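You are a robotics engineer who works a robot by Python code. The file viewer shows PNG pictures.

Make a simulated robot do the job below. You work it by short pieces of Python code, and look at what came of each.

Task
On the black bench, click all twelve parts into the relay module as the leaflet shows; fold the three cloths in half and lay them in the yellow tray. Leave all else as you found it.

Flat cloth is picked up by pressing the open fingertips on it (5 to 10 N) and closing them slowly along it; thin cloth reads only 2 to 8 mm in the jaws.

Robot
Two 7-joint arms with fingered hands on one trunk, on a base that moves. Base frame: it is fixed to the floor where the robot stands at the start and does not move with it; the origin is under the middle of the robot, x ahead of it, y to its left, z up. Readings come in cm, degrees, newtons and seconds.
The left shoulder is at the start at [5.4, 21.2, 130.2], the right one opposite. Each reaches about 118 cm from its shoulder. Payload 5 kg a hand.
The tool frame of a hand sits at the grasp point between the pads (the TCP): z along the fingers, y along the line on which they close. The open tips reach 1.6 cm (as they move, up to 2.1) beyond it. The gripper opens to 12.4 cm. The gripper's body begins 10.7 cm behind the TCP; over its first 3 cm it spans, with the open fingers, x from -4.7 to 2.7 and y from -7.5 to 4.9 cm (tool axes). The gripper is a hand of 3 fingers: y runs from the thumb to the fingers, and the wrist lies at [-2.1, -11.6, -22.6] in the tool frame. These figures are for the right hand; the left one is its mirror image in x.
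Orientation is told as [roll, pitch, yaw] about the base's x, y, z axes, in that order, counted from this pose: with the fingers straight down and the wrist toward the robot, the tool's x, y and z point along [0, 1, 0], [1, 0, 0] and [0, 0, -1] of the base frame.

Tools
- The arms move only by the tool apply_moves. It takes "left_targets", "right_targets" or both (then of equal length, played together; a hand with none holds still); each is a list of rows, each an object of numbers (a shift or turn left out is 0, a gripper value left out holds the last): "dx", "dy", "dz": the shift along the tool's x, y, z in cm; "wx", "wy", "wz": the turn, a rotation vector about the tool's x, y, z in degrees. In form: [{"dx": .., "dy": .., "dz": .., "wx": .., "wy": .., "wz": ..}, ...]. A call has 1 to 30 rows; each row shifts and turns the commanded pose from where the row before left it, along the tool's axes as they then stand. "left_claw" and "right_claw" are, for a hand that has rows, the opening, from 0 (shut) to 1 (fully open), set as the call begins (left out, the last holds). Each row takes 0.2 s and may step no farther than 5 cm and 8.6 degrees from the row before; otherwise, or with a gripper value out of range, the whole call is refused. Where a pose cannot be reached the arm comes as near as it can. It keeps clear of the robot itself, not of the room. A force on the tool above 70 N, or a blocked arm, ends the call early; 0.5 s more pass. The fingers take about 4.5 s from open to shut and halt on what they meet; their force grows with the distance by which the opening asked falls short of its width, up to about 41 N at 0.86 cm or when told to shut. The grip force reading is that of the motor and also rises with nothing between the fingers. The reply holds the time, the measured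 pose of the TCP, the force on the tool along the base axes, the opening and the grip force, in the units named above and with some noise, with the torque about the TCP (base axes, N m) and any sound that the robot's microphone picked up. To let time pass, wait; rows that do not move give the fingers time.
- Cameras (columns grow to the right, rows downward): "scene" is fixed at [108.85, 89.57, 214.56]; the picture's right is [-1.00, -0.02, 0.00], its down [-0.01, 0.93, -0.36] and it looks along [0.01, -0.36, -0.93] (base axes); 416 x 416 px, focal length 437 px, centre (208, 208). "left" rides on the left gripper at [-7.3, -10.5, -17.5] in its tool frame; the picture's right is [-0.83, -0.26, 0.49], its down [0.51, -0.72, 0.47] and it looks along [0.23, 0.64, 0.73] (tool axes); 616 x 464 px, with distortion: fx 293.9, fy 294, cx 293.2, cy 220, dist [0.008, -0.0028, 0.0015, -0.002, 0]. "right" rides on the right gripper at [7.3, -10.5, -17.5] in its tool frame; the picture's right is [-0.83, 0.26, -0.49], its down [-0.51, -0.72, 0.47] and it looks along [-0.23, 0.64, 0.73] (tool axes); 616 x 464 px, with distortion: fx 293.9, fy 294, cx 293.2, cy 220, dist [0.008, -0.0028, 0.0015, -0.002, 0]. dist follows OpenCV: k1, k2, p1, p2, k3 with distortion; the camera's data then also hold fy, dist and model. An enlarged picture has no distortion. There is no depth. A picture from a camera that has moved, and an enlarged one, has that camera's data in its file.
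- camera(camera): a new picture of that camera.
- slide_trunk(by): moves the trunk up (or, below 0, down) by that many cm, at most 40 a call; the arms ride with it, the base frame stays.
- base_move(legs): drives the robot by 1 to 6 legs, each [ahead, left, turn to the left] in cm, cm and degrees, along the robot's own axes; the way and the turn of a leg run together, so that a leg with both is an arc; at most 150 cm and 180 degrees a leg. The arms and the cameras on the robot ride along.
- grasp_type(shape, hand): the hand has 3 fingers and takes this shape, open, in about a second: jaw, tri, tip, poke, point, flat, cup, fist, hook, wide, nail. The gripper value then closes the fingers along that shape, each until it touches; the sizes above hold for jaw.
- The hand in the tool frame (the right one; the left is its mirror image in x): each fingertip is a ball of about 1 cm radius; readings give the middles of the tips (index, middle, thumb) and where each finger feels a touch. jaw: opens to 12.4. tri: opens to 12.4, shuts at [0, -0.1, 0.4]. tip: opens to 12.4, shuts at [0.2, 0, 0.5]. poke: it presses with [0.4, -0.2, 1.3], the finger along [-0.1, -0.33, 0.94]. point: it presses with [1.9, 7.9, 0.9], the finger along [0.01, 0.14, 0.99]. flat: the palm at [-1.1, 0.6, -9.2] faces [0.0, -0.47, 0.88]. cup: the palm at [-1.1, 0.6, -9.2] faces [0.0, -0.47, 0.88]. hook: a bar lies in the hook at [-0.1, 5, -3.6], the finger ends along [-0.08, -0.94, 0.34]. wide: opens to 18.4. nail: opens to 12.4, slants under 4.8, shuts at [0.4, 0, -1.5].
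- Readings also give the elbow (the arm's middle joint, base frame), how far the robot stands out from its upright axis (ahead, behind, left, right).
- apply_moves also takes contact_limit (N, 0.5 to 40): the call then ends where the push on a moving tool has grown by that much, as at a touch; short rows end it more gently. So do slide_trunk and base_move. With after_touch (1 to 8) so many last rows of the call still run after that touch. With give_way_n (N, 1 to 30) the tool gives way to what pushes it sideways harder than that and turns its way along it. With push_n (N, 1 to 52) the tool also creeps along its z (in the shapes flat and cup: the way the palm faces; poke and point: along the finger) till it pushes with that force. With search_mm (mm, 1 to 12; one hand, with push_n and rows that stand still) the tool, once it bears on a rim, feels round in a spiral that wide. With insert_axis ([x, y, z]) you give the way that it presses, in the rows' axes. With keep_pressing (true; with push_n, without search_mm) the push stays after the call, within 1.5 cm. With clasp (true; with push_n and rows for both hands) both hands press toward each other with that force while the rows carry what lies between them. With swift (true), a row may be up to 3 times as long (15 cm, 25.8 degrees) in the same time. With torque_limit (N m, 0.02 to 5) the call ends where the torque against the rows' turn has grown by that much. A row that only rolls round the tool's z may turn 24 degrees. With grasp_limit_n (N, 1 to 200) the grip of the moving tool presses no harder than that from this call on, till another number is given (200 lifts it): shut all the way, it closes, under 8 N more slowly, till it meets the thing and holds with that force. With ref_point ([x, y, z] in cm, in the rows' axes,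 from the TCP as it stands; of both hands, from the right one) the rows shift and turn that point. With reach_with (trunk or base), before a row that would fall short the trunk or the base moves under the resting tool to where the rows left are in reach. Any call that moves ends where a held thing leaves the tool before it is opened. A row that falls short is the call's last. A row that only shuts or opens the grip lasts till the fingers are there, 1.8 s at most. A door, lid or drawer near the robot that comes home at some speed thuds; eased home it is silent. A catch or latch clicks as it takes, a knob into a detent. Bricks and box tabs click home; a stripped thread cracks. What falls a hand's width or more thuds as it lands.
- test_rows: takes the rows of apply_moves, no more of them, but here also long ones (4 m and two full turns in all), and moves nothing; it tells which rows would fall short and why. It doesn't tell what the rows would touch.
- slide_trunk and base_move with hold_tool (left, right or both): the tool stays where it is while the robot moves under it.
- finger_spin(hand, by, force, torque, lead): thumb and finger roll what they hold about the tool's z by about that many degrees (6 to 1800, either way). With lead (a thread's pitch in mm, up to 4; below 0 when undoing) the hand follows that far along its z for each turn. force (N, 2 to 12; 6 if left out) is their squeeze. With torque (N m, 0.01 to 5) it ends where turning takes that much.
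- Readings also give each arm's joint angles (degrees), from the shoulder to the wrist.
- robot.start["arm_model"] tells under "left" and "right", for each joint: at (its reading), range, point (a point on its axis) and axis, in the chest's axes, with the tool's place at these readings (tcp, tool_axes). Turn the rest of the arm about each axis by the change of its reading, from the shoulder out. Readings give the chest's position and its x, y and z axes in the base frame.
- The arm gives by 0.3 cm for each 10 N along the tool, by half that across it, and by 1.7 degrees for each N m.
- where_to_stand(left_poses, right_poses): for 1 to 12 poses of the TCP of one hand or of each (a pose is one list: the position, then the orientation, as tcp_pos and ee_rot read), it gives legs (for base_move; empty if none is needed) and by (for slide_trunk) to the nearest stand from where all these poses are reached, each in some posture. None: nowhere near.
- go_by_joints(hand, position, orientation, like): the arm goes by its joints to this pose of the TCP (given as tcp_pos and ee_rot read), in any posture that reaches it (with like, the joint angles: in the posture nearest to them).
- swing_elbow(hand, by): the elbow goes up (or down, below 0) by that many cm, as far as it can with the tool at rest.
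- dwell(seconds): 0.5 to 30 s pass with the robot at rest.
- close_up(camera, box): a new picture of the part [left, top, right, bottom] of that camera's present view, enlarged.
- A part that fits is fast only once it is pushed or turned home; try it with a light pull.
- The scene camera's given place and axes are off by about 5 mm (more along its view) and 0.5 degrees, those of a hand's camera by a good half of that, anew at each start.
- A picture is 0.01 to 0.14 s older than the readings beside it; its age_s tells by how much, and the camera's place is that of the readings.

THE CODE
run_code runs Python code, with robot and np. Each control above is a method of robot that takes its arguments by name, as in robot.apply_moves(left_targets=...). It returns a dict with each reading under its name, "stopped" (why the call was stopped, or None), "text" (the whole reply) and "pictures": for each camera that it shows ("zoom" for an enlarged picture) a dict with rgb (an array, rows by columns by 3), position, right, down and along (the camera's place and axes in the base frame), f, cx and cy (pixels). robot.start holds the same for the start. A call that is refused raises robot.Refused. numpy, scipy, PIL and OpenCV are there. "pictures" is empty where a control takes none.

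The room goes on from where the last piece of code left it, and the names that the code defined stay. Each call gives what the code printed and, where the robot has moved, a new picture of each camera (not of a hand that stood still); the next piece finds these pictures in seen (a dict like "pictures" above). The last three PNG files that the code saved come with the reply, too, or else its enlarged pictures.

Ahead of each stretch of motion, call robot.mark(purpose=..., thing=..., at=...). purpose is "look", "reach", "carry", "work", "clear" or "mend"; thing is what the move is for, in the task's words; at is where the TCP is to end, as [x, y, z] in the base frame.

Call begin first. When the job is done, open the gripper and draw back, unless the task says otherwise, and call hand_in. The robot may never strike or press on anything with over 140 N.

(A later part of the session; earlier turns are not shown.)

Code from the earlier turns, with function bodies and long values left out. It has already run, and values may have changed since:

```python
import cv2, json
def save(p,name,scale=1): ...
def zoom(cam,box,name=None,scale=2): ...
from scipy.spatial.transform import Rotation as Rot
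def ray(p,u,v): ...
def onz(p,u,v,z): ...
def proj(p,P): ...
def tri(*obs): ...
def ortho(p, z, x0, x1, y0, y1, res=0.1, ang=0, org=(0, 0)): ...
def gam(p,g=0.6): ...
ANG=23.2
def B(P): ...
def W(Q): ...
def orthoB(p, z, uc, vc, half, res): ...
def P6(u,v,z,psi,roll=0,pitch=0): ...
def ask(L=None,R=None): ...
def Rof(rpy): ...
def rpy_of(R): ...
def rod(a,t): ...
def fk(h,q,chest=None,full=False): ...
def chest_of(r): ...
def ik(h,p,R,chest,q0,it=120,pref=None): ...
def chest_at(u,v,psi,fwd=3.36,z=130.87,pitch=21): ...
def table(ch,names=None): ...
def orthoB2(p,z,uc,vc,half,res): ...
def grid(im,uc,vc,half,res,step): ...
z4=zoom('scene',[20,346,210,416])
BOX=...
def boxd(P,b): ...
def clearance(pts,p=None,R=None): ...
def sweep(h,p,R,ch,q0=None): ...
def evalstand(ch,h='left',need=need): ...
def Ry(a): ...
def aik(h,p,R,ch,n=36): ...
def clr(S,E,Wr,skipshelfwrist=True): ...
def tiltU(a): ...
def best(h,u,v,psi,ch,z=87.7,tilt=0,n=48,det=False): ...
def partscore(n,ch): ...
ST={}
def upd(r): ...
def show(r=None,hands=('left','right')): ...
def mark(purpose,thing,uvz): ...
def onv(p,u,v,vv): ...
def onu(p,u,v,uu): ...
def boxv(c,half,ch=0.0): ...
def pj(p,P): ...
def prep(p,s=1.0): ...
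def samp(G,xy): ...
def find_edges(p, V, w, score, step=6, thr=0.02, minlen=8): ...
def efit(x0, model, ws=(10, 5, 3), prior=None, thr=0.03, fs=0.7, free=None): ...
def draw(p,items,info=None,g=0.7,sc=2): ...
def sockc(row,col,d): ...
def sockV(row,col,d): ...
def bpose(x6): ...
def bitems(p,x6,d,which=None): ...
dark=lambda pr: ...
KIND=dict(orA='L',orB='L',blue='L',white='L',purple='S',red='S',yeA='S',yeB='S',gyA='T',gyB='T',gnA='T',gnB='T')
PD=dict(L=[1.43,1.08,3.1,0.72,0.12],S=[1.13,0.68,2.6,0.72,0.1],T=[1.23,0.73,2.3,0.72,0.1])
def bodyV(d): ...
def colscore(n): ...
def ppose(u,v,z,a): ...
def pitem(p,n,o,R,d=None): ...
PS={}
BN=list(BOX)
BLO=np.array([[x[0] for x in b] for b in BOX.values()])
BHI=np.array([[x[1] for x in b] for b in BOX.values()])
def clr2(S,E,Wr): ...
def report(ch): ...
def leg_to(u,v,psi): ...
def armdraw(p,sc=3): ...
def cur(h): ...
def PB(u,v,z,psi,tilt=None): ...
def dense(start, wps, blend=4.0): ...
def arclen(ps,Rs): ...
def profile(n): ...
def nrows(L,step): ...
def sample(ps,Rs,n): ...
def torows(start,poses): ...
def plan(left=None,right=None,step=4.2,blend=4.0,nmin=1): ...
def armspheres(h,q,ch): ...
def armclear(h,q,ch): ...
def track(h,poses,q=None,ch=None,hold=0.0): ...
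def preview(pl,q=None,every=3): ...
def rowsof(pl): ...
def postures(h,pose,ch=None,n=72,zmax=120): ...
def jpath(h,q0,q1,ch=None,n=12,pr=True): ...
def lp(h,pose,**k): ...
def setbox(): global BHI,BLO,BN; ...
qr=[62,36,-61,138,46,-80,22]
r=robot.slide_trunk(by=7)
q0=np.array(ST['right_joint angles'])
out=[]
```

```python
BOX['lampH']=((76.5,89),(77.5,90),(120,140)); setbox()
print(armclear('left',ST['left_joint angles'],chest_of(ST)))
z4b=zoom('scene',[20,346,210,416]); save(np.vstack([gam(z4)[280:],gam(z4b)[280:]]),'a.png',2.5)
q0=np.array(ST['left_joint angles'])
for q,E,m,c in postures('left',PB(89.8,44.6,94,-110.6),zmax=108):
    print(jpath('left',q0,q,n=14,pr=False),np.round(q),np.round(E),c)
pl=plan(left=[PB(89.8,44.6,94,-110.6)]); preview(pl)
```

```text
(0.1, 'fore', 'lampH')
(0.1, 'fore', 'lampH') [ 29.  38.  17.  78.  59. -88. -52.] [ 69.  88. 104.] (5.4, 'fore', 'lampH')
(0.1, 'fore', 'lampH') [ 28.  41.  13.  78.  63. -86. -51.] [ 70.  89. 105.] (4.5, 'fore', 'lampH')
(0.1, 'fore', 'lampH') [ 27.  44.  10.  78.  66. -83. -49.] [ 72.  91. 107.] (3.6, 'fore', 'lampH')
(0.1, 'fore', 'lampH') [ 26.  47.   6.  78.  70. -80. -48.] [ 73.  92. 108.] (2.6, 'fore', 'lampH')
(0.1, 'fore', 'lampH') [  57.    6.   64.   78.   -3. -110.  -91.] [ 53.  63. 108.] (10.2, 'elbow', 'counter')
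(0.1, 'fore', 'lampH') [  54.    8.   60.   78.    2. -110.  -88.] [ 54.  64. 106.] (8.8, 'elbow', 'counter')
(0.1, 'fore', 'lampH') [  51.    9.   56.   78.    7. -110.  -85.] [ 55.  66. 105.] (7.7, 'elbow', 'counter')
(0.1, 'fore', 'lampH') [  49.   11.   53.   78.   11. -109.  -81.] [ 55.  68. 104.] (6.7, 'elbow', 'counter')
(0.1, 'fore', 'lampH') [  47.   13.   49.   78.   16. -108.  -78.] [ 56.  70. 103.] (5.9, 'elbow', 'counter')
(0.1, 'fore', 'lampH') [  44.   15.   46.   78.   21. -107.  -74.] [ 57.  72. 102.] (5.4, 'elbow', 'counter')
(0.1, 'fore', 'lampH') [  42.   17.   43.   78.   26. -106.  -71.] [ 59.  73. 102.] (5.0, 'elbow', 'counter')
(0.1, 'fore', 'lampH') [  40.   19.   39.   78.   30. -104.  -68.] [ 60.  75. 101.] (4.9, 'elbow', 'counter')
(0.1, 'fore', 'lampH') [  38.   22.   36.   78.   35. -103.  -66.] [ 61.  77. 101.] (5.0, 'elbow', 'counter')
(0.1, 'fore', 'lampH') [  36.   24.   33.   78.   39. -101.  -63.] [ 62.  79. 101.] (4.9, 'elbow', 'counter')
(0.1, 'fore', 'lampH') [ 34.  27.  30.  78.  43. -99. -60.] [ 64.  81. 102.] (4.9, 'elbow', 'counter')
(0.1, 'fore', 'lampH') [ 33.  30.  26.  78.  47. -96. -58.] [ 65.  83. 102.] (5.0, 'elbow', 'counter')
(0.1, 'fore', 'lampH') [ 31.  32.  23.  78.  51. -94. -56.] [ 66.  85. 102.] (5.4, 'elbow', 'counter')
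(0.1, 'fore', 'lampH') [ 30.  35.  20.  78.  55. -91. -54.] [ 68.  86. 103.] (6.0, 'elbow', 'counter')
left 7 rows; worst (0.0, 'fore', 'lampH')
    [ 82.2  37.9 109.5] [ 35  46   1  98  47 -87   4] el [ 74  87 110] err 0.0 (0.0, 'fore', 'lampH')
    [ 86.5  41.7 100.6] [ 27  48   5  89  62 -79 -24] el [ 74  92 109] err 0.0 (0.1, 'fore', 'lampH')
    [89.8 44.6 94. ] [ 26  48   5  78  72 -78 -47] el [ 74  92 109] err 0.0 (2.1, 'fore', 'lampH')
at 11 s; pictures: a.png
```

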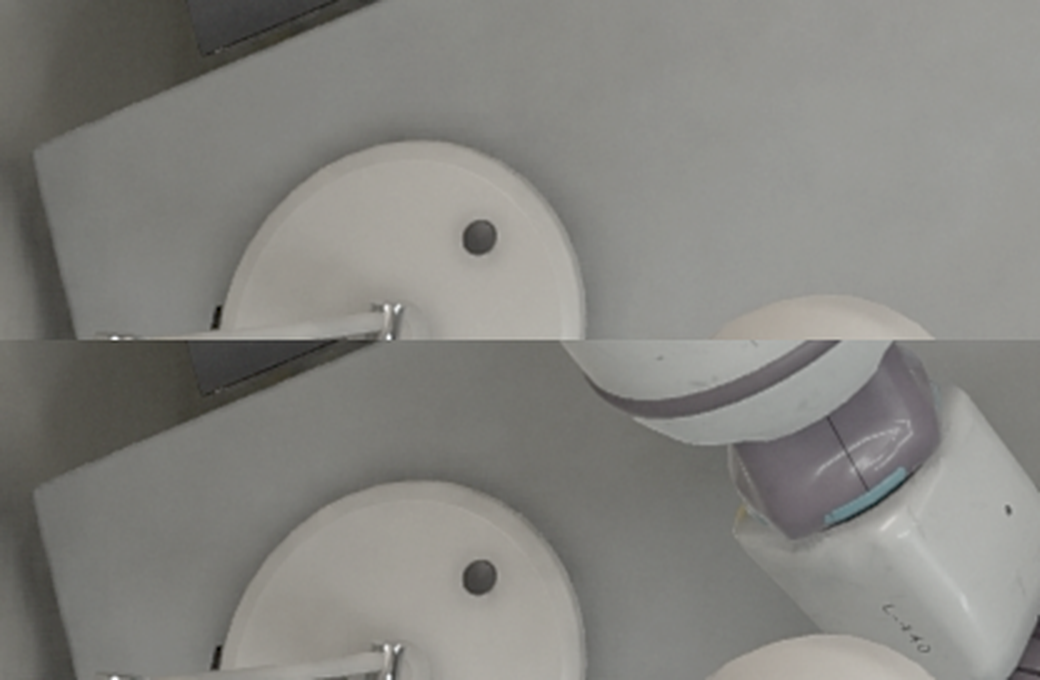

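```python
mark('reach','orange relays',[81.7,37.4,110.6])
r=robot.swing_elbow(hand='left',by=-4); show(r,['left']); print(armclear('left',ST['left_joint angles'],chest_of(ST)))
r=robot.grasp_type(shape='tip',hand='left'); upd(r)
r=robot.grasp_type(shape='tip',hand='right'); show(r); print(ST['left_fingertips'],ST['right_fingertips'])
pl=plan(left=[PB(89.8,44.6,94,-110.6)],right=[PB(30.7,50.3,94,-13.2)]); preview(pl,every=2); print(robot.test_rows(**rowsof(pl))['text'])
```

```text
t 12.2 stopped None
  left tcpB [ 81.57  37.45 110.65] rpy [-0.3, 0.2, -51.6] psi -74.8 F [0.1, 0.0, -0.2] w 12.37 g 0.0 
     q [37.6, 34.8, 9.2, 99.2, 35.7, -95.8, -1.9] elbowB [ 68.19  81.34 105.5 ]
  robotB [14.83 91.1 ] -75.1 chest [ 14.49  92.21 137.81] pitch 7.8 [79.0, 26.0, 59.0, 30.0] [-56.0, 0.4]
(5.1, 'fore', 'lampH')
t 14.1 stopped None
  left tcpB [ 81.6   37.4  110.73] rpy [-0.1, 0.3, -51.6] psi -74.8 F [0.2, 0.1, 0.0] w 11.62 g 0.0 
     q [37.7, 34.9, 9.0, 99.2, 35.6, -95.9, -1.8] elbowB [ 68.19  81.32 105.6 ]
  right tcpB [ 29.98  32.58 112.91] rpy [-0.1, -0.5, -51.6] psi -74.8 F [-0.2, 0.1, 0.1] w 11.63 g 0.2 
     q [33.0, -23.5, -10.8, 121.4, -26.8, -110.5, -3.9] elbowB [19.22 68.92 99.6 ]
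  robotB [14.83 91.09] -75.1 chest [ 14.53  92.24 137.82] pitch 7.8 [78.0, 26.0, 59.0, 30.0] [-56.0, 0.4]
[[-0.12, 7.11, 0.28], [1.28, -0.43, -5.76], [-0.07, -7.24, 0.19]] [[0.07, 7.17, 0.28], [-1.27, -0.49, -5.53], [-0.05, -7.26, 0.21]]
left 11 rows; worst (3.4, 'fore', 'lampH')
    [ 81.9  37.7 110.1] [ 37  35   9  99  37 -95  -3] el [ 68  82 105] err 0.0 (4.9, 'fore', 'lampH')
    [ 83.4  39.  107. ] [ 34  36  12  96  42 -92 -12] el [ 69  84 105] err 0.0 (4.1, 'fore', 'lampH')
    [ 85.2  40.6 103.3] [ 31  37  13  92  48 -89 -22] el [ 69  86 104] err 0.0 (3.4, 'fore', 'lampH')
    [87.1 42.2 99.6] [ 29  38  14  87  54 -87 -33] el [ 69  88 104] err 0.0 (3.6, 'fore', 'lampH')
    [88.9 43.8 95.9] [ 28  39  15  81  59 -87 -45] el [ 70  88 105] err 0.0 (4.3, 'fore', 'lampH')
    [89.8 44.6 94. ] [ 28  40  15  78  61 -87 -51] el [ 70  89 105] err 0.0 (4.9, 'fore', 'lampH')
right 11 rows; worst (7.7, 'palm', 'shelf')
    [ 30.   33.2 112.2] [  32  -23  -11  122  -25 -110   -5] el [19 70 99] err 0.0 (7.7, 'palm', 'shelf')
    [ 30.1  36.5 108.7] [  26  -21  -12  126  -17 -109  -12] el [17 73 97] err 0.0 (10.9, 'palm', 'shelf')
    [ 30.3  40.5 104.5] [  20  -19  -12  128   -6 -108  -20] el [14 77 94] err 0.0 (13.0, 'fore', 'bench')
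    [ 30.5  44.4 100.3] [  14  -16  -13  129    4 -107  -28] el [11 80 93] err 0.0 (14.0, 'fore', 'bench')
    [30.6 48.3 96.1] [  10  -13  -14  129   13 -105  -37] el [ 7 83 91] err 0.0 (12.9, 'fore', 'board')
    [30.7 50.3 94. ] [   8  -11  -15  128   17 -105  -41] el [ 5 84 91] err 0.0 (12.5, 'fore', 'board')
every row is in reach
left fingertips at the last pose, as now bent (base frame): [[138.1, 61.4, 93.7], [139.1, 69.0, 99.7], [137.5, 75.7, 93.8]]
right fingertips at the last pose, as now bent (base frame): [[88.4, 51.7, 93.7], [81.2, 49.2, 99.6], [74.3, 49.3, 93.8]]
at 14 s; pictures: scene, right, left
```

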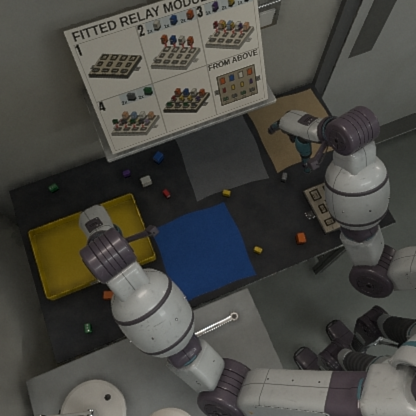

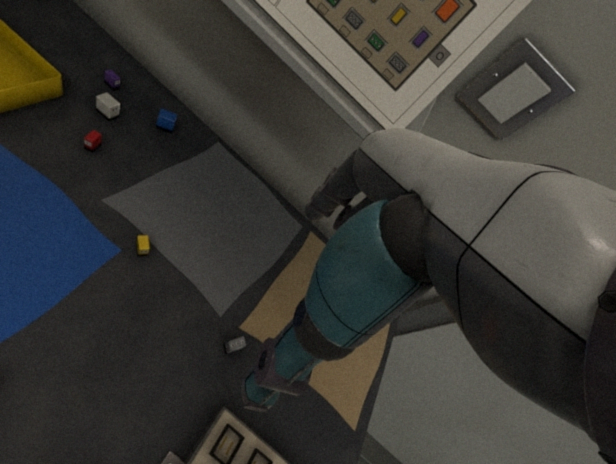

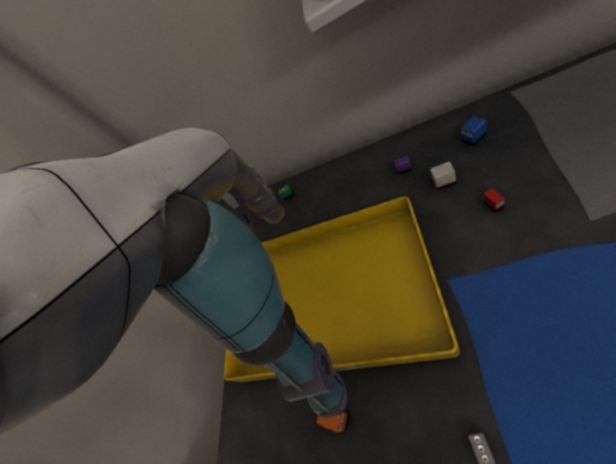

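```python
# does the robot's solver behave like my least-motion tracker? replay the trunk slide
q=np.array([44.8,39.4,10.7,106.1,40.8,-96.2,2.4]); R_=Rof([-0.1,0.2,-51.6])
for t in np.linspace(0,1,11)[1:]:
    chx=chest_at(14.83,91.1,-75.1,fwd=3.6-4.7*t,z=130.88+6.96*t,pitch=21-13.2*t); q=track('left',[(np.array([133.15,58.74,103.73+6.83*t]),R_)],q,chx)[0][0]
print('predicted',q,'was [36.6,45.5,-0.2,99.2,44.8,-88.4,6.9]')
def go(pl,**k):
    r=robot.apply_moves(**rowsof(pl),**k); show(r,list(pl))
    for h in pl: print('  ',h,armclear(h,ST[h+'_joint angles'],chest_of(ST)),'tips',ST[h+'_fingertips'])
    return r
mark('reach','orange relays',[30.7,50.3,94])
pl=plan(left=[PB(84,41,100,-88),PB(89.8,44.6,94,-110.6)],right=[PB(30.7,50.3,94,-13.2)],blend=5); preview(pl,every=20)
r=go(pl,left_claw=0.33,right_claw=0.33)
```

```text
predicted [ 36.86  37.6    7.16  99.36  38.09 -94.03   0.4 ] was [36.6,45.5,-0.2,99.2,44.8,-88.4,6.9]
left 11 rows; worst (4.1, 'fore', 'lampH')
    [ 81.8  37.7 109.9] [ 37  35   9  99  36 -95  -3] el [ 68  82 105] err 0.0 (5.0, 'fore', 'lampH')
    [89.8 44.6 94. ] [ 28  40  14  78  62 -86 -51] el [ 70  89 105] err 0.0 (4.7, 'fore', 'lampH')
right 11 rows; worst (7.7, 'palm', 'shelf')
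    [ 30.   33.2 112.2] [  32  -23  -11  122  -25 -110   -5] el [19 70 99] err 0.0 (7.7, 'palm', 'shelf')
    [30.7 50.3 94. ] [   8  -11  -15  128   17 -105  -41] el [ 5 84 91] err 0.0 (12.5, 'fore', 'board')
t 17.2 stopped None
  >> left joints allow a turn about the tool's z of: [130.0, -260.0]
  >> right joints allow a turn about the tool's z of: [90.0, -210.0]
  left tcpB [89.82 44.56 94.01] rpy [0.3, 0.0, -87.1] psi -110.3 F [0.3, -0.1, 0.0] w 4.24 g 0.0 
     q [27.9, 40.4, 14.0, 78.3, 61.7, -85.8, -50.7] elbowB [ 70.06  89.02 105.11]
  right tcpB [30.75 50.27 93.97] rpy [0.1, 0.0, 10.0] psi -13.2 F [0.0, -0.2, 0.2] w 3.86 g 0.0 
     q [22.1, 19.4, -36.1, 128.0, 35.9, -88.3, -8.4] elbowB [-15.17  67.57  93.9 ]
  robotB [14.83 91.09] -75.1 chest [ 14.53  92.23 137.83] pitch 7.8 [70.0, 26.0, 75.0, 44.0] [-56.0, 0.4]
   left (4.6, 'fore', 'lampH') tips [[-0.11, 2.88, 0.53], [1.26, -0.35, -5.6], [0.01, -3.15, 0.32]]
   right (9.4, 'fore', 'bench') tips [[0.12, 3.01, 0.51], [-1.25, -0.47, -5.7], [0.01, -3.11, 0.24]]
at 17 s; pictures: scene, right, left
```

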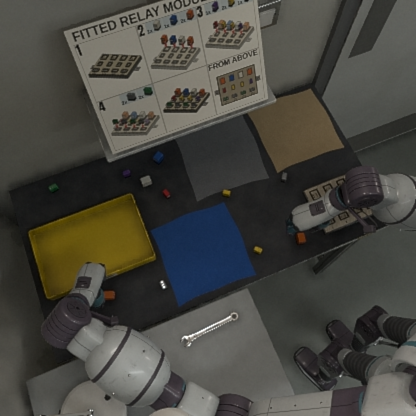

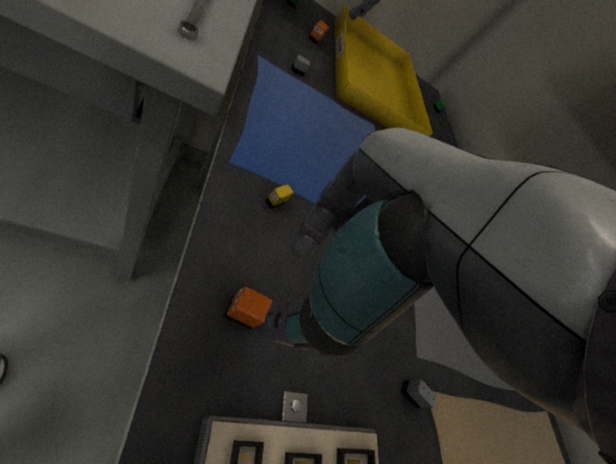

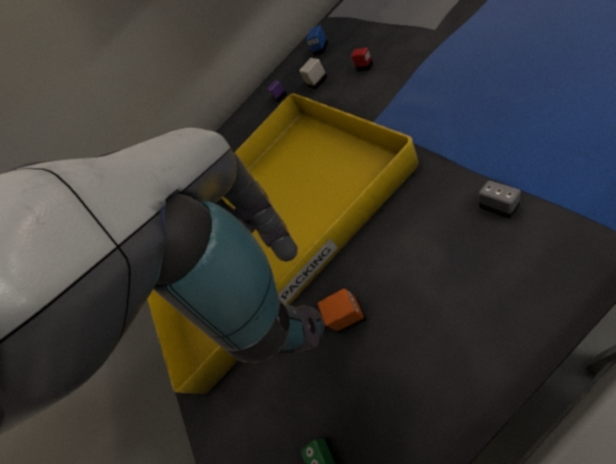

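```python
def zat(h,P,half=55):
    # enlarged picture of a hand camera round a 3D point
    p=robot.camera(camera=h)['pictures'][h]; u,v=proj(p,P)[0]; hw=half*616/464
    u=np.clip(u,hw,616-hw); v=np.clip(v,half,464-half)
    z=zoom(h,[int(round(u-hw)),int(round(v-half)),int(round(u+hw)),int(round(v+half))]); z['tool']=cur(h); z['tips']=np.array(ST[h+'_fingertips']); z['hand']=h
    return z
def drawtips(im,z,sc=2,rad=1.0):
    p,R=z['tool']
    for t in z['tips'][[0,2]]:
        P=p+R@t; d=P-z['position']; d/=np.linalg.norm(d); e1=np.cross(d,[0,0,1]);e1/=np.linalg.norm(e1);e2=np.cross(d,e1)
        a=np.linspace(0,2*np.pi,40); q=proj(z,P+rad*(np.cos(a)[:,None]*e1+np.sin(a)[:,None]*e2))*sc-0.5
        cv2.polylines(im,[np.round(q*16).astype(np.int32)],True,(0,255,255),1,cv2.LINE_AA,4)
    return im
PD['L']=[1.41,1.06,3.35,0.8,0.12];PD['S']=[1.105,0.66,2.75,0.8,0.1];PD['T']=[1.2,0.705,2.55,0.8,0.1]
def blob(z,n,near):
    f=colscore(n)(prep(z)); m=(f>0.5*np.percentile(f,99.5)).astype(np.uint8); k,lab,st,cen=cv2.connectedComponentsWithStats(m)
    ok=[i for i in range(1,k) if st[i,4]>300]; i=min(ok,key=lambda i:np.linalg.norm(cen[i]-near)); return cen[i]+0.5
def locate(h,n,zb=85.0,half=60,guess=None):
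    g=PS[n] if guess is None else guess; d=PD[KIND[n]]; hm=(d[2]+d[3])/2
    z=zat(h,W([g[0],g[1],zb+hm]),half)
    c=B(onz(z,*blob(z,n,proj(z,W([g[0],g[1],zb+hm]))[0]),zb+hm))
    mo=lambda x:[pitem(z,n,*ppose(x[0],x[1],x[3],x[2]))]
    x,i1=efit([c[0],c[1],g[2],zb],mo,ws=(16,8,4),thr=0.02,free=[0,1,2])
    x2,i2=efit(x,mo,ws=(5,3),thr=0.02)
    print(n,h,'fixed z',x,i1['n'],i1['inl'],'free z',x2,i2['n'],i2['inl'],'%.2f'%i2['med'],'scene',g)
    return z,x,x2,drawtips(draw(z,mo(x2),i2),z)
zR,xR,xR2,im=locate('right','orA'); save(im,'a.png')
zL,xL,xL2,im=locate('left','orB'); save(im,'b.png')
```

```text
orA right fixed z [30.43 50.98 76.33 85.  ] 71 61 free z [30.39 51.02 76.45 85.13] 71 65 0.15 scene [30.7  50.28 76.85]
orB left fixed z [ 89.35  45.74 159.85  85.  ] 75 50 free z [ 89.31  45.88 159.65  85.34] 75 70 0.27 scene [ 89.78  44.62 159.4 ]
at 17 s; pictures: a.png, b.png
```

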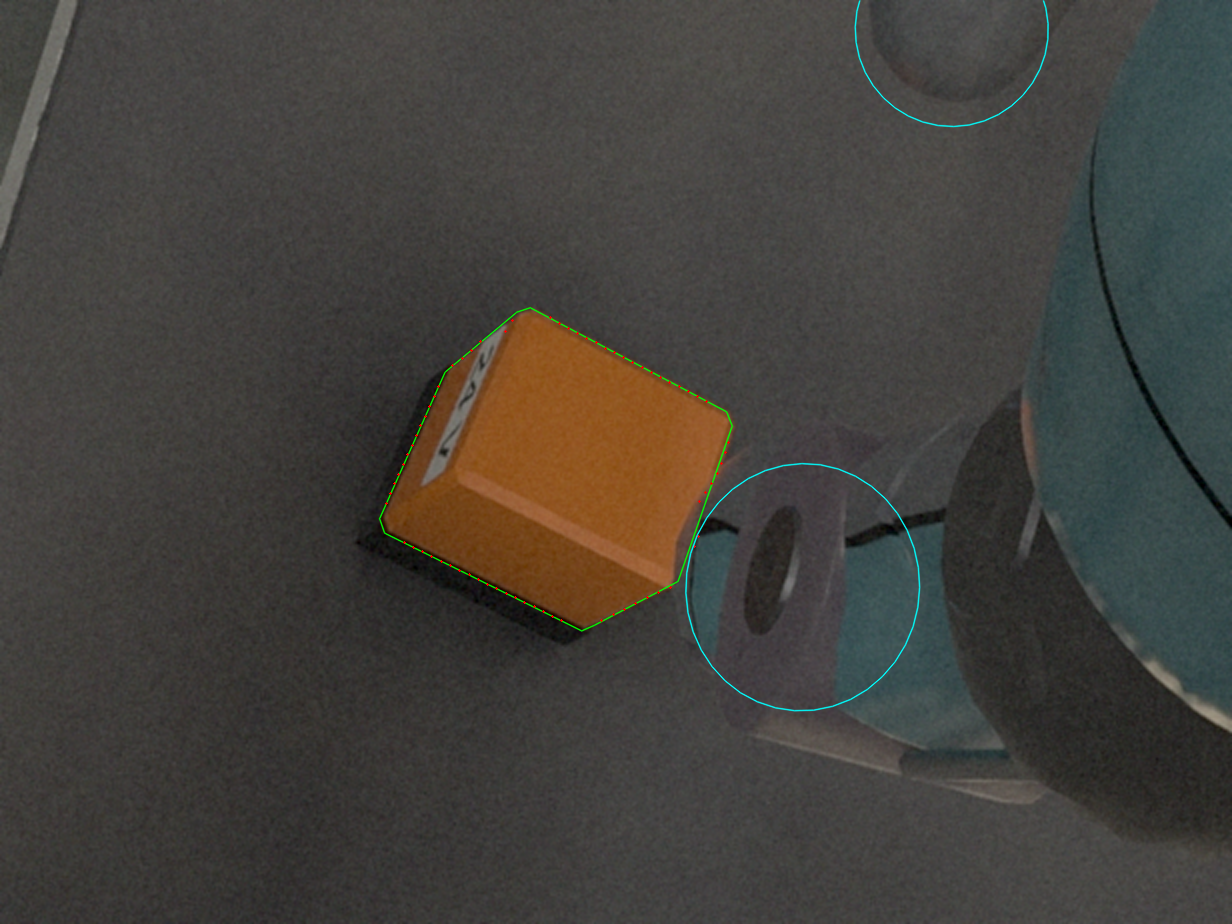

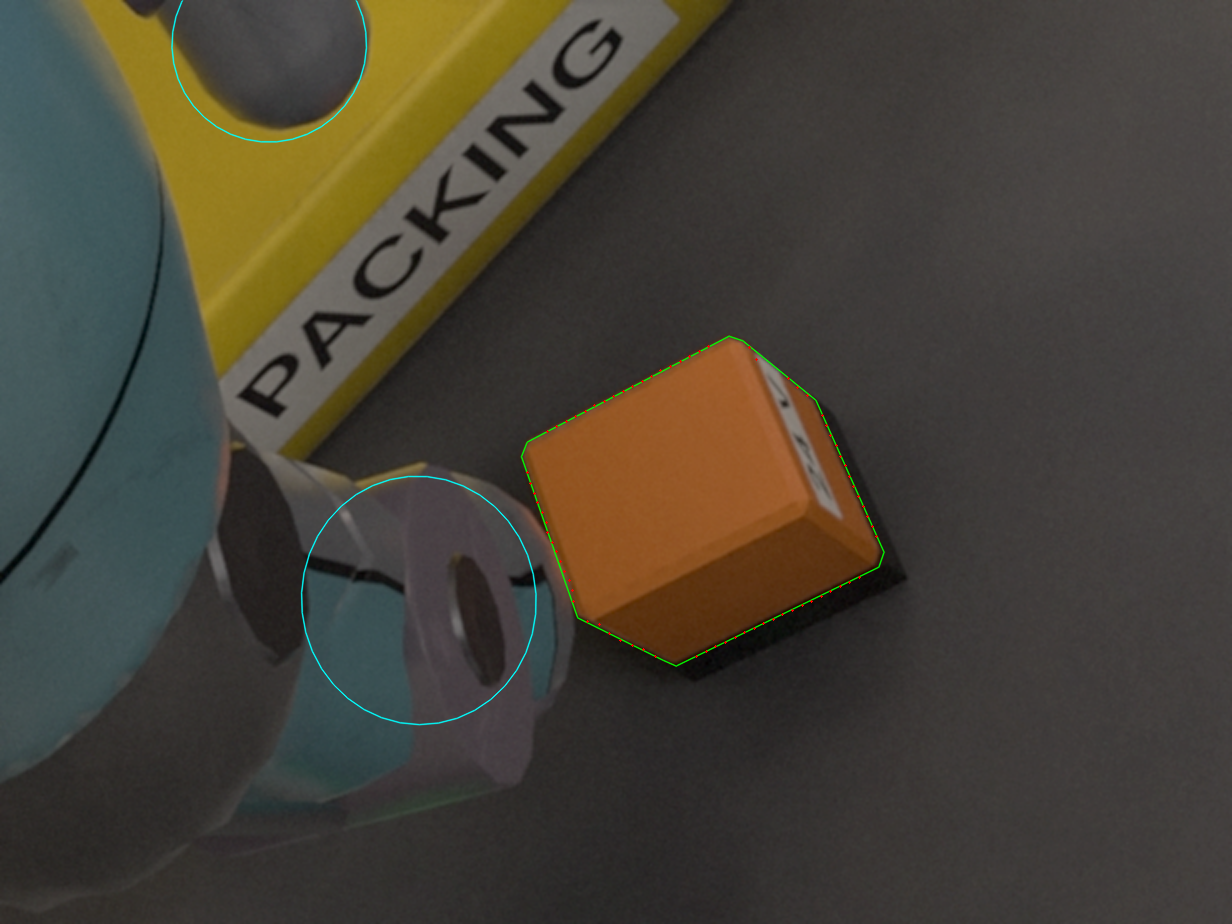

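```python
def near(a,ref): return ref+((a-ref+90)%180-90)
def psi_of(h): return (ST[h+'_ee_rot'][2]-ANG+180)%360-180
def grasp_pose(h,n,x,depth=0.75,yoff=0.0):
    # x: u,v,angle of long side,z of underside ; ball centres 'depth' under the top
    psi=near(x[2]+90,psi_of(h)); p,R=PB(x[0],x[1],x[3]+PD[KIND[n]][2]-depth+0.42,psi)
    return p-R@np.array([0.06 if h=='right' else -0.06,yoff,0]),R
def above(pose,dz): return pose[0]+np.array([0,0,dz]),pose[1]
gR=grasp_pose('right','orA',xR2,yoff=0.1); gL=grasp_pose('left','orB',xL2)
mark('reach','orange relays',B(gR[0]))
r=go(plan(left=[above(gL,3),gL],right=[above(gR,3),gR],step=1.8,blend=1.5),left_claw=0.28,right_claw=0.28)
def intool(h,o,R):
    p,Rt=cur(h); Rr=Rt.T@R
    return Rt.T@(o-p),Rr
zR,a,xR3,im=locate('right','orA',zb=xR2[3],guess=xR2[:3],half=50); save(im,'a.png')
zL,a,xL3,im=locate('left','orB',zb=xL2[3],guess=xL2[:3],half=50); save(im,'b.png')
for h,x in (('right',xR3),('left',xL3)): print(h,intool(h,*ppose(x[0],x[1],x[3],x[2]))[0])
```

```text
t 18.9 stopped None
  >> left joints allow a turn about the tool's z of: [130.0, -260.0]
  >> right joints allow a turn about the tool's z of: [60.0, -220.0]
  left tcpB [89.33 45.89 88.38] rpy [-0.2, 0.0, -87.6] psi -110.8 F [0.1, -0.1, 0.2] w 3.3 g 0.1 
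     q [24.4, 38.8, 14.4, 76.3, 62.0, -82.3, -54.4] elbowB [ 68.68  90.36 103.4 ]
  right tcpB [30.3  50.98 88.13] rpy [-0.3, 0.1, 9.5] psi -13.7 F [0.1, 0.1, 0.3] w 3.41 g 0.1 
     q [17.5, 21.2, -37.6, 125.0, 32.7, -81.0, -10.8] elbowB [-17.42  70.72  93.31]
  robotB [14.83 91.09] -75.1 chest [ 14.52  92.25 137.83] pitch 7.8 [69.0, 26.0, 75.0, 45.0] [-56.0, 0.4]
   left (5.9, 'elbow', 'counter') tips [[-0.11, 2.7, 0.46], [1.26, -0.35, -5.6], [-0.04, -2.73, 0.39]]
   right (7.3, 'fore', 'board') tips [[0.09, 2.69, 0.53], [-1.25, -0.47, -5.7], [0.03, -2.76, 0.37]]
orA right fixed z [30.27 51.   76.07 85.13] 73 57 free z [30.38 50.91 76.46 84.94] 77 65 0.22 scene [30.39 51.02 76.45]
orB left fixed z [ 89.31  45.91 160.45  85.34] 69 54 free z [ 89.33  45.76 159.79  85.12] 69 68 0.24 scene [ 89.31  45.88 159.65]
right [-0.03  0.09  3.19]
left [0.05 0.13 3.26]
at 19 s; pictures: scene, right, left, a.png, b.png
```

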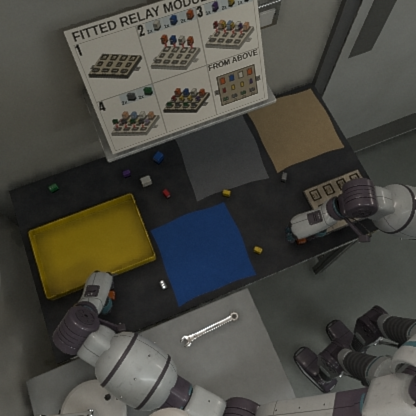

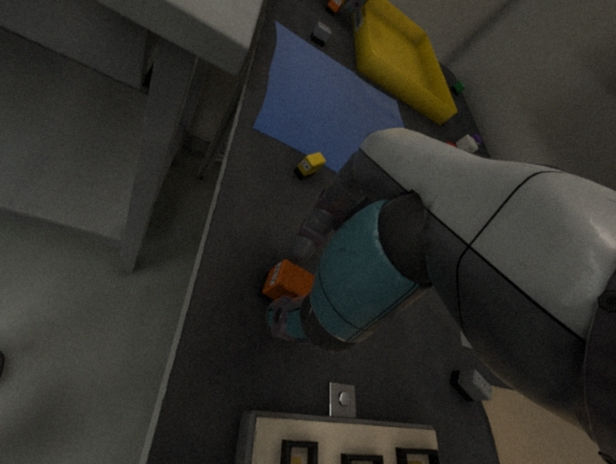

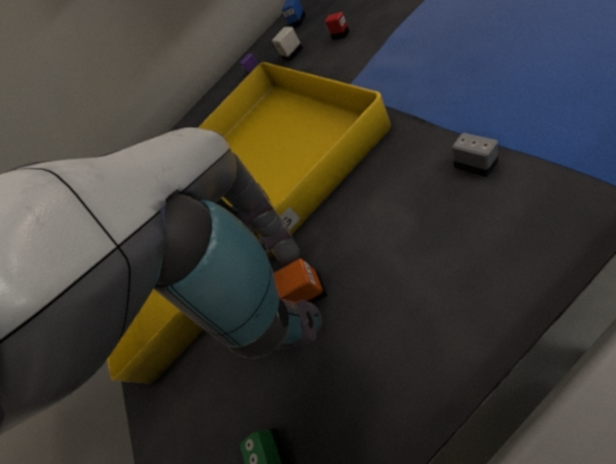

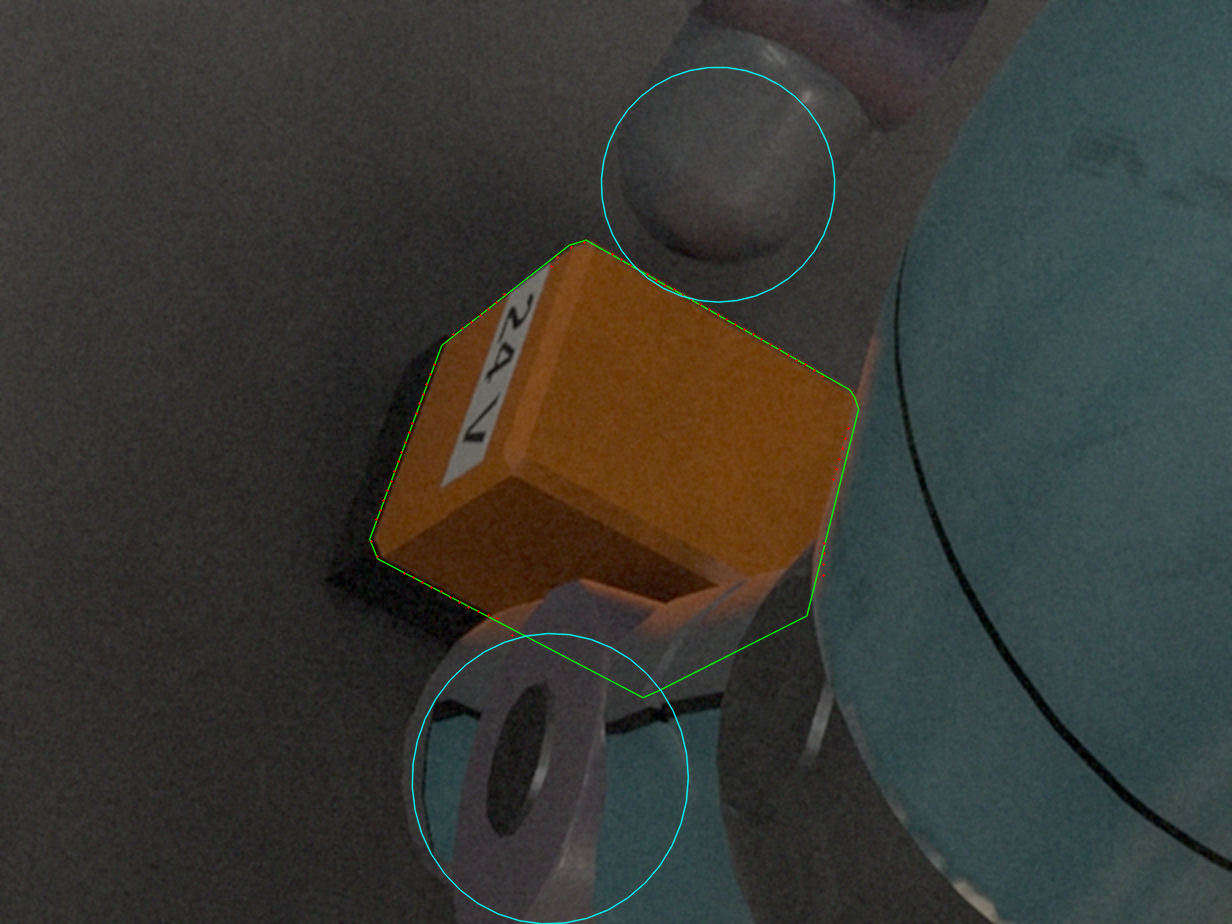

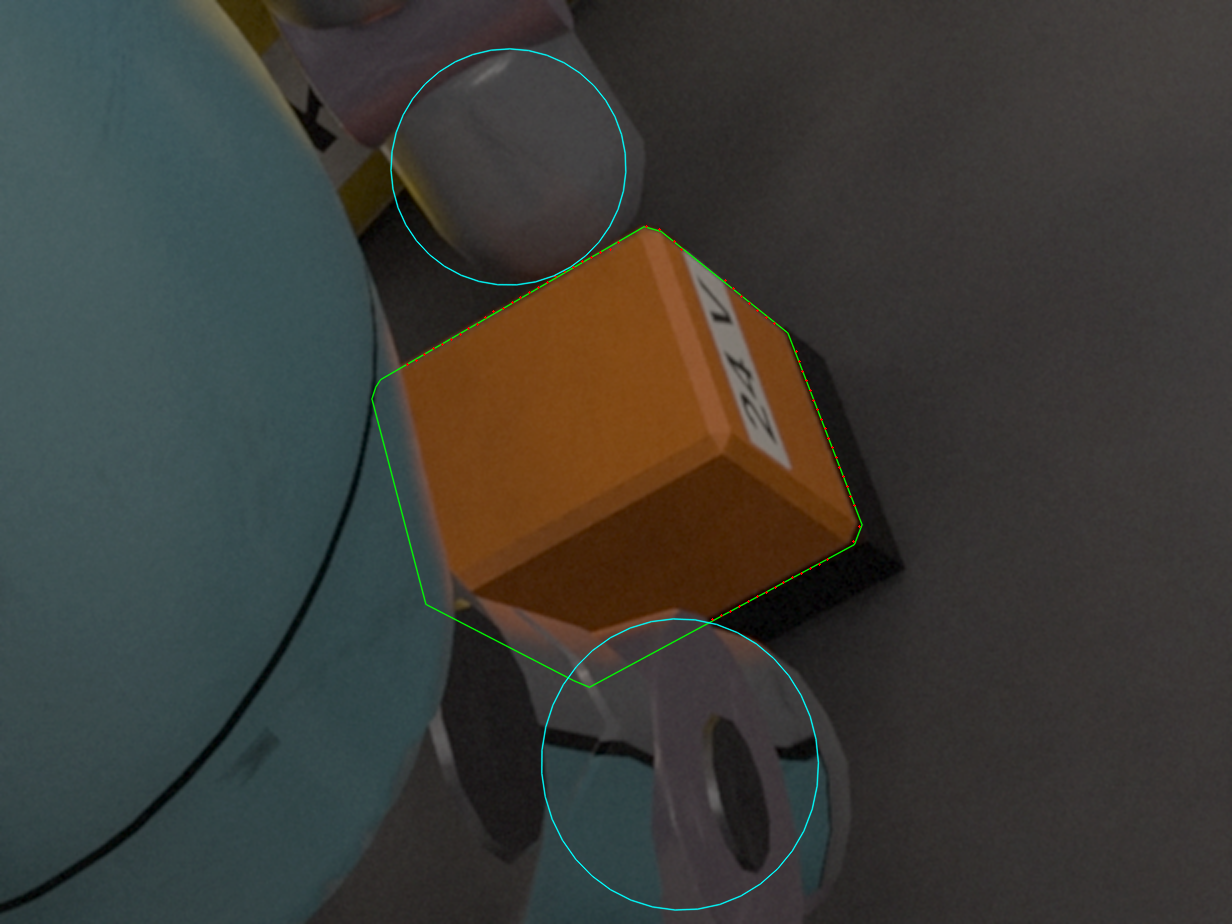

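```python
zR_pre,zL_pre=zR,zL
mark('reach','orange relays',B(gR[0]))
r=robot.apply_moves(left_targets=[{}],right_targets=[{}],left_claw=0,right_claw=0); show(r); print(r['text'])
```

```text
t 20.7 stopped None
  >> left joints allow a turn about the tool's z of: [130.0, -260.0]
  >> right joints allow a turn about the tool's z of: [60.0, -220.0]
  left tcpB [89.34 45.9  88.34] rpy [-0.2, 0.1, -87.6] psi -110.8 F [0.1, 0.0, 0.1] w 1.38 g 40.6 
     q [24.4, 38.8, 14.4, 76.3, 62.0, -82.3, -54.4] elbowB [ 68.71  90.46 103.4 ]
  right tcpB [30.32 50.97 88.14] rpy [-0.3, 0.1, 9.5] psi -13.7 F [0.1, 0.1, 0.1] w 1.54 g 40.5 
     q [17.5, 21.2, -37.6, 125.1, 32.8, -81.0, -10.8] elbowB [-17.42  70.72  93.31]
  robotB [14.83 91.09] -75.1 chest [ 14.53  92.23 137.82] pitch 7.8 [69.0, 26.0, 75.0, 45.0] [-56.0, 0.4]
time: 20.7
left_tcp_pos: [136.9, 69.56, 88.34]
left_ee_rot: [-0.2, 0.1, -87.6]
left_ft_force: [0.1, 0.0, 0.1]
left_mean force: [0.14, -0.12, 0.17]
left_ft_torque: [0.01, 0.02, -0.01]
left_width: 1.38
left_grip_force: 40.6
left_shape: tip
left_fingertips: [[-0.21, 1.68, 0.57], [1.3, -0.48, -6.69], [0.13, -1.76, 0.33]]
left_touch: [[-0.19, 1.09, 0.55], -, [0.12, -0.97, 0.27]]
left_joint angles: [24.4, 38.8, 14.4, 76.3, 62.0, -82.3, -54.4]
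left_elbow: [100.39, 102.39, 103.4]
right_tcp_pos: [80.66, 50.97, 88.14]
right_ee_rot: [-0.3, 0.1, 9.5]
right_ft_force: [0.1, 0.1, 0.1]
right_mean force: [-0.02, 0.09, 0.33]
right_ft_torque: [-0.04, 0.02, -0.01]
right_width: 1.54
right_grip_force: 40.5
right_shape: tip
right_fingertips: [[0.13, 1.83, 0.52], [-1.32, -0.49, -6.49], [0.02, -1.52, 0.27]]
right_touch: [[0.2, 1.33, 0.51], -, [-0.01, -0.77, 0.32]]
right_joint angles: [17.5, 21.2, -37.6, 125.1, 32.8, -81.0, -10.8]
right_elbow: [29.0, 50.32, 93.31]
left joints allow a turn about the tool's z of: [130.0, -260.0]
right joints allow a turn about the tool's z of: [60.0, -220.0]
trunk travel left (down, up): [-56.0, 0.4]
robot x, y, heading: [50.62, 81.75, -51.9]
stands out: [69.0, 26.0, 75.0, 45.0]
chest position: [49.89, 82.68, 137.82]
chest axes: [[0.6131, -0.7783, -0.1352], [0.7855, 0.6188, 0.0], [0.0837, -0.1062, 0.9908]]
at 21 s; pictures: scene, right, left
```

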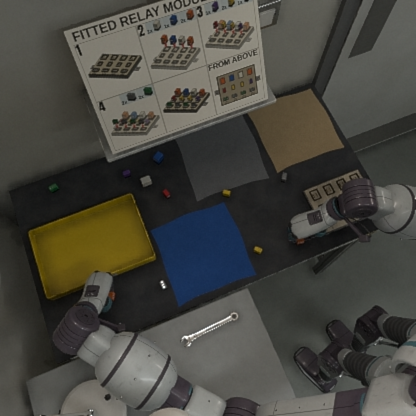

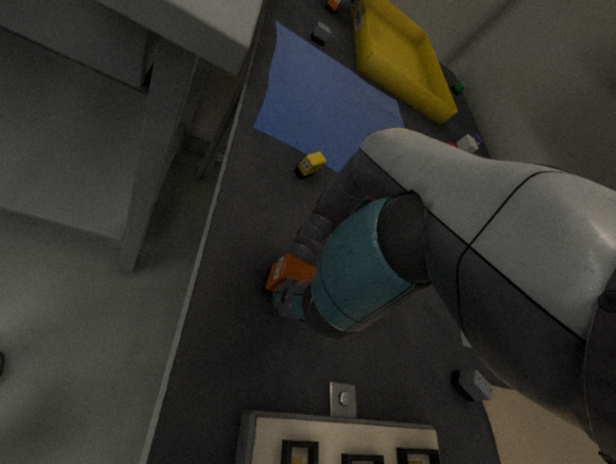

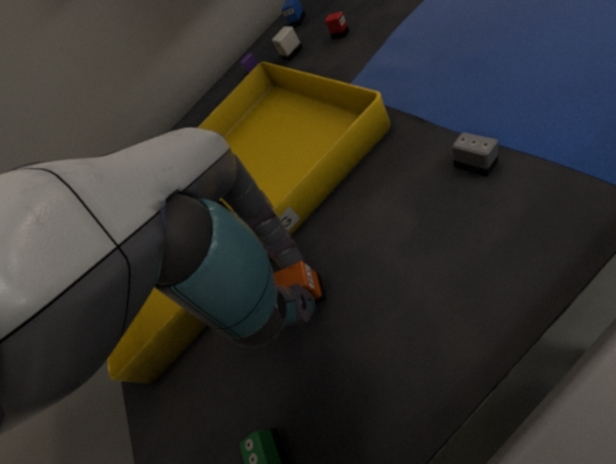

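```python
def heldpose(tool,x):
    # x: centre of the part's underside in tool axes, and its turn (rotation vector, tool axes) from 'upright, long side along x'
    p,R=tool; R0=np.diag([1.,-1,-1]); return p+R@x[:3],R@Rot.from_rotvec(np.radians(x[3:6])).as_matrix()@R0
def held(h,n,x0,sig=(1,1,0.1,4,4,4),half=42,ws=(14,8,4,3),nz=2):
    p,R=cur(h); zs=[zat(h,p+R@np.array([0,0,1.2]),half) for _ in range(nz)]; z=zs[0]
    z['rgb']=np.mean([q['rgb'] for q in zs],0).astype(np.uint8)
    x0=np.array(x0,float); mo=lambda x:[pitem(z,n,*heldpose(z['tool'],x))]
    x,i=efit(x0,mo,ws=ws,thr=0.02,prior=lambda x:(x-x0)/np.array(sig)*0.7)
    print(h,n,'in hand',x,i['n'],i['inl'],'%.2f'%i['med'])
    return x,z,drawtips(draw(z,mo(x),i,g=0.55),z)
hR,zR,im=held('right','orA',[0,0.2,3.1,0,0,0]); save(im,'a.png')
hL,zL,im=held('left','orB',[0,0.1,3.2,0,0,0]); save(im,'b.png')
```

```text
right orA in hand [-0.26  0.54  3.49  8.57 -2.73 -0.21] 83 63 0.37
left orB in hand [0.59 0.36 4.33 9.16 4.7  2.81] 76 54 0.58
at 21 s; pictures: a.png, b.png
```

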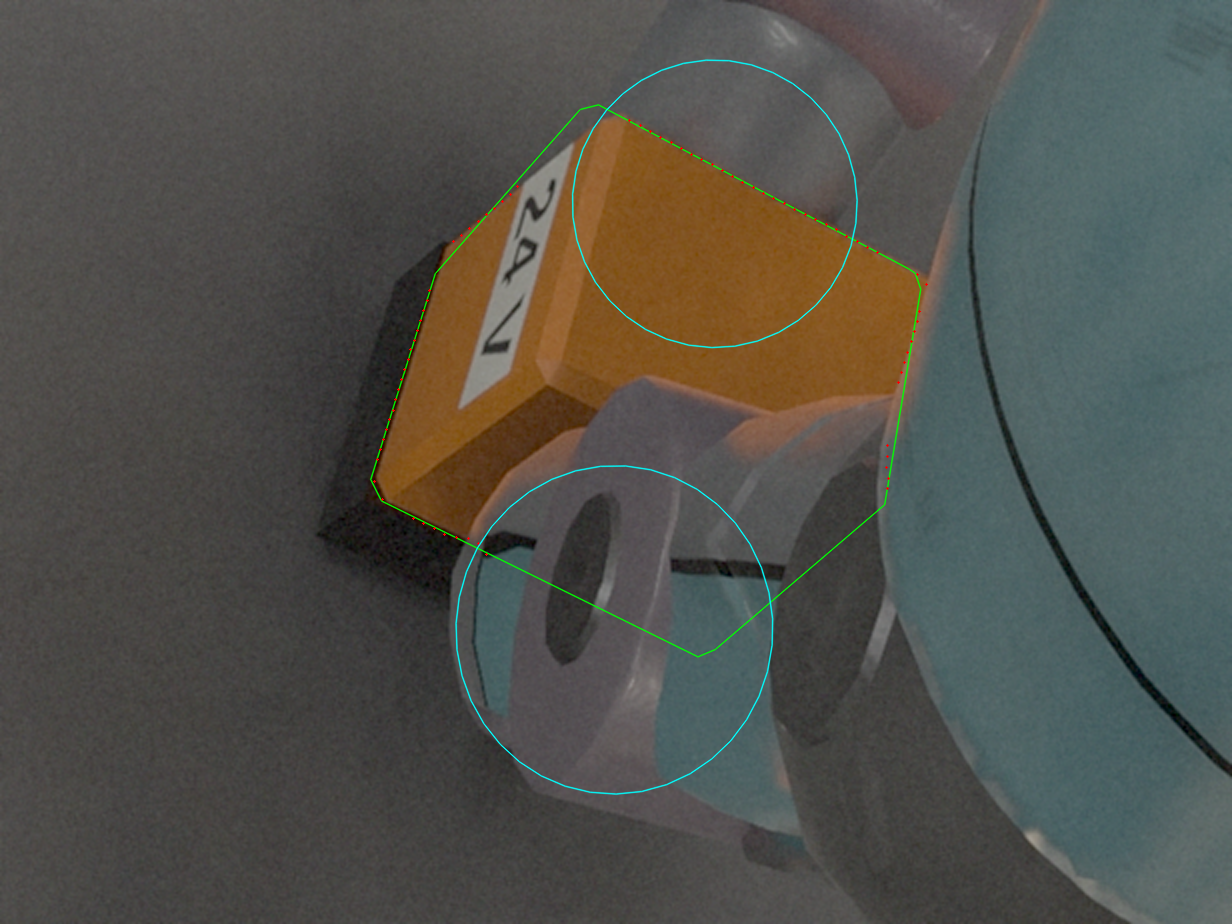

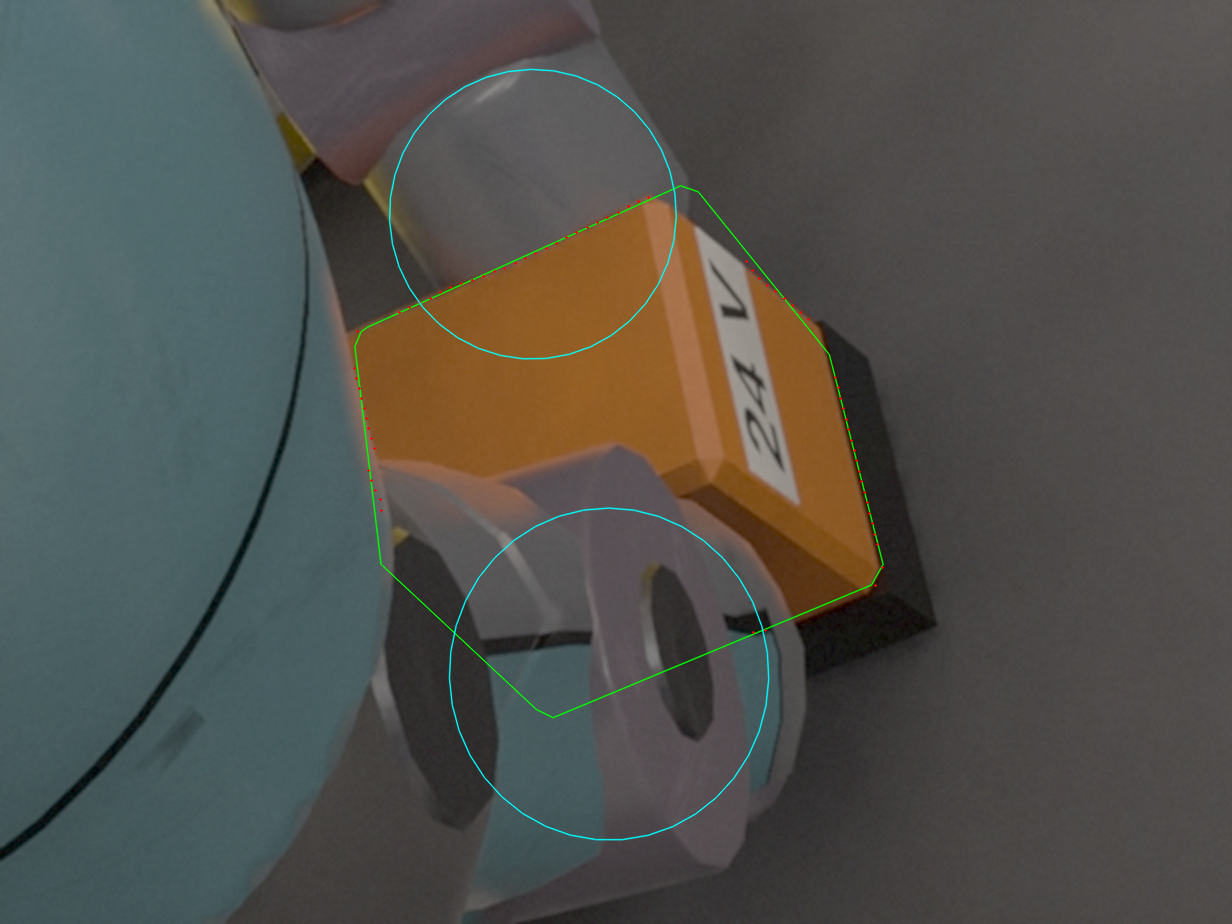

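```python
from matplotlib.path import Path as MPath
```

```text
Traceback (most recent call last):
  File "code39", line 2, in <module>
    from matplotlib.path import Path as MPath
ModuleNotFoundError: No module named 'matplotlib'
at 21 s; pictures: none, as the robot has not moved
```

```python
def toolxy(z,uv):
    p,R=z['tool']; uv=np.atleast_2d(uv)
    d=np.outer((uv[:,0]-z['cx'])/z['f'],z['right'])+np.outer((uv[:,1]-z['cy'])/z['f'],z['down'])+z['along']
    o=R.T@(z['position']-p); d=d@R; X=o+d*((0-o[2])/d[:,2])[:,None]
    if z['hand']=='left': X[:,0]*=-1
    return X[:,:2]
print(toolxy(zR,np.array([(1040,0),(935,270),(888,395),(770,408),(645,375),(590,425),(510,468),(470,540),(450,640),(530,790)])/2),zR['tips'][2])
print(toolxy(zL,np.array([(225,0),(345,330),(378,460),(490,478),(615,443),(680,495),(760,550),(802,630),(805,700),(725,865)])/2),zL['tips'][2])
print(toolxy(zR_pre,np.array([(1040,0),(878,338),(812,545),(662,600),(580,580),(530,602),(460,640),(415,710),(402,780)])/2),zR_pre['tips'][2])
```

```text
[[-1.7   4.55]
 [-1.4   1.9 ]
 [-1.29  0.81]
 [-0.48  0.27]
 [ 0.44  0.03]
 [ 0.7  -0.49]
 [ 1.12 -1.03]
 [ 1.22 -1.59]
 [ 1.13 -2.23]
 [ 0.35 -2.84]] [ 0.02 -1.52  0.27]
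[[-1.42  4.33]
 [-1.14  1.23]
 [-1.15  0.2 ]
 [-0.41 -0.33]
 [ 0.5  -0.55]
 [ 0.81 -1.09]
 [ 1.19 -1.68]
 [ 1.28 -2.27]
 [ 1.16 -2.67]
 [ 0.36 -3.34]] [ 0.13 -1.76  0.33]
[[-2.25  6.02]
 [-1.48  1.76]
 [-1.36 -0.27]
 [-0.26 -1.3 ]
 [ 0.41 -1.47]
 [ 0.74 -1.81]
 [ 1.15 -2.32]
 [ 1.3  -2.94]
 [ 1.23 -3.43]] [ 0.03 -2.76  0.37]
at 21 s; pictures: none, as the robot has not moved
```

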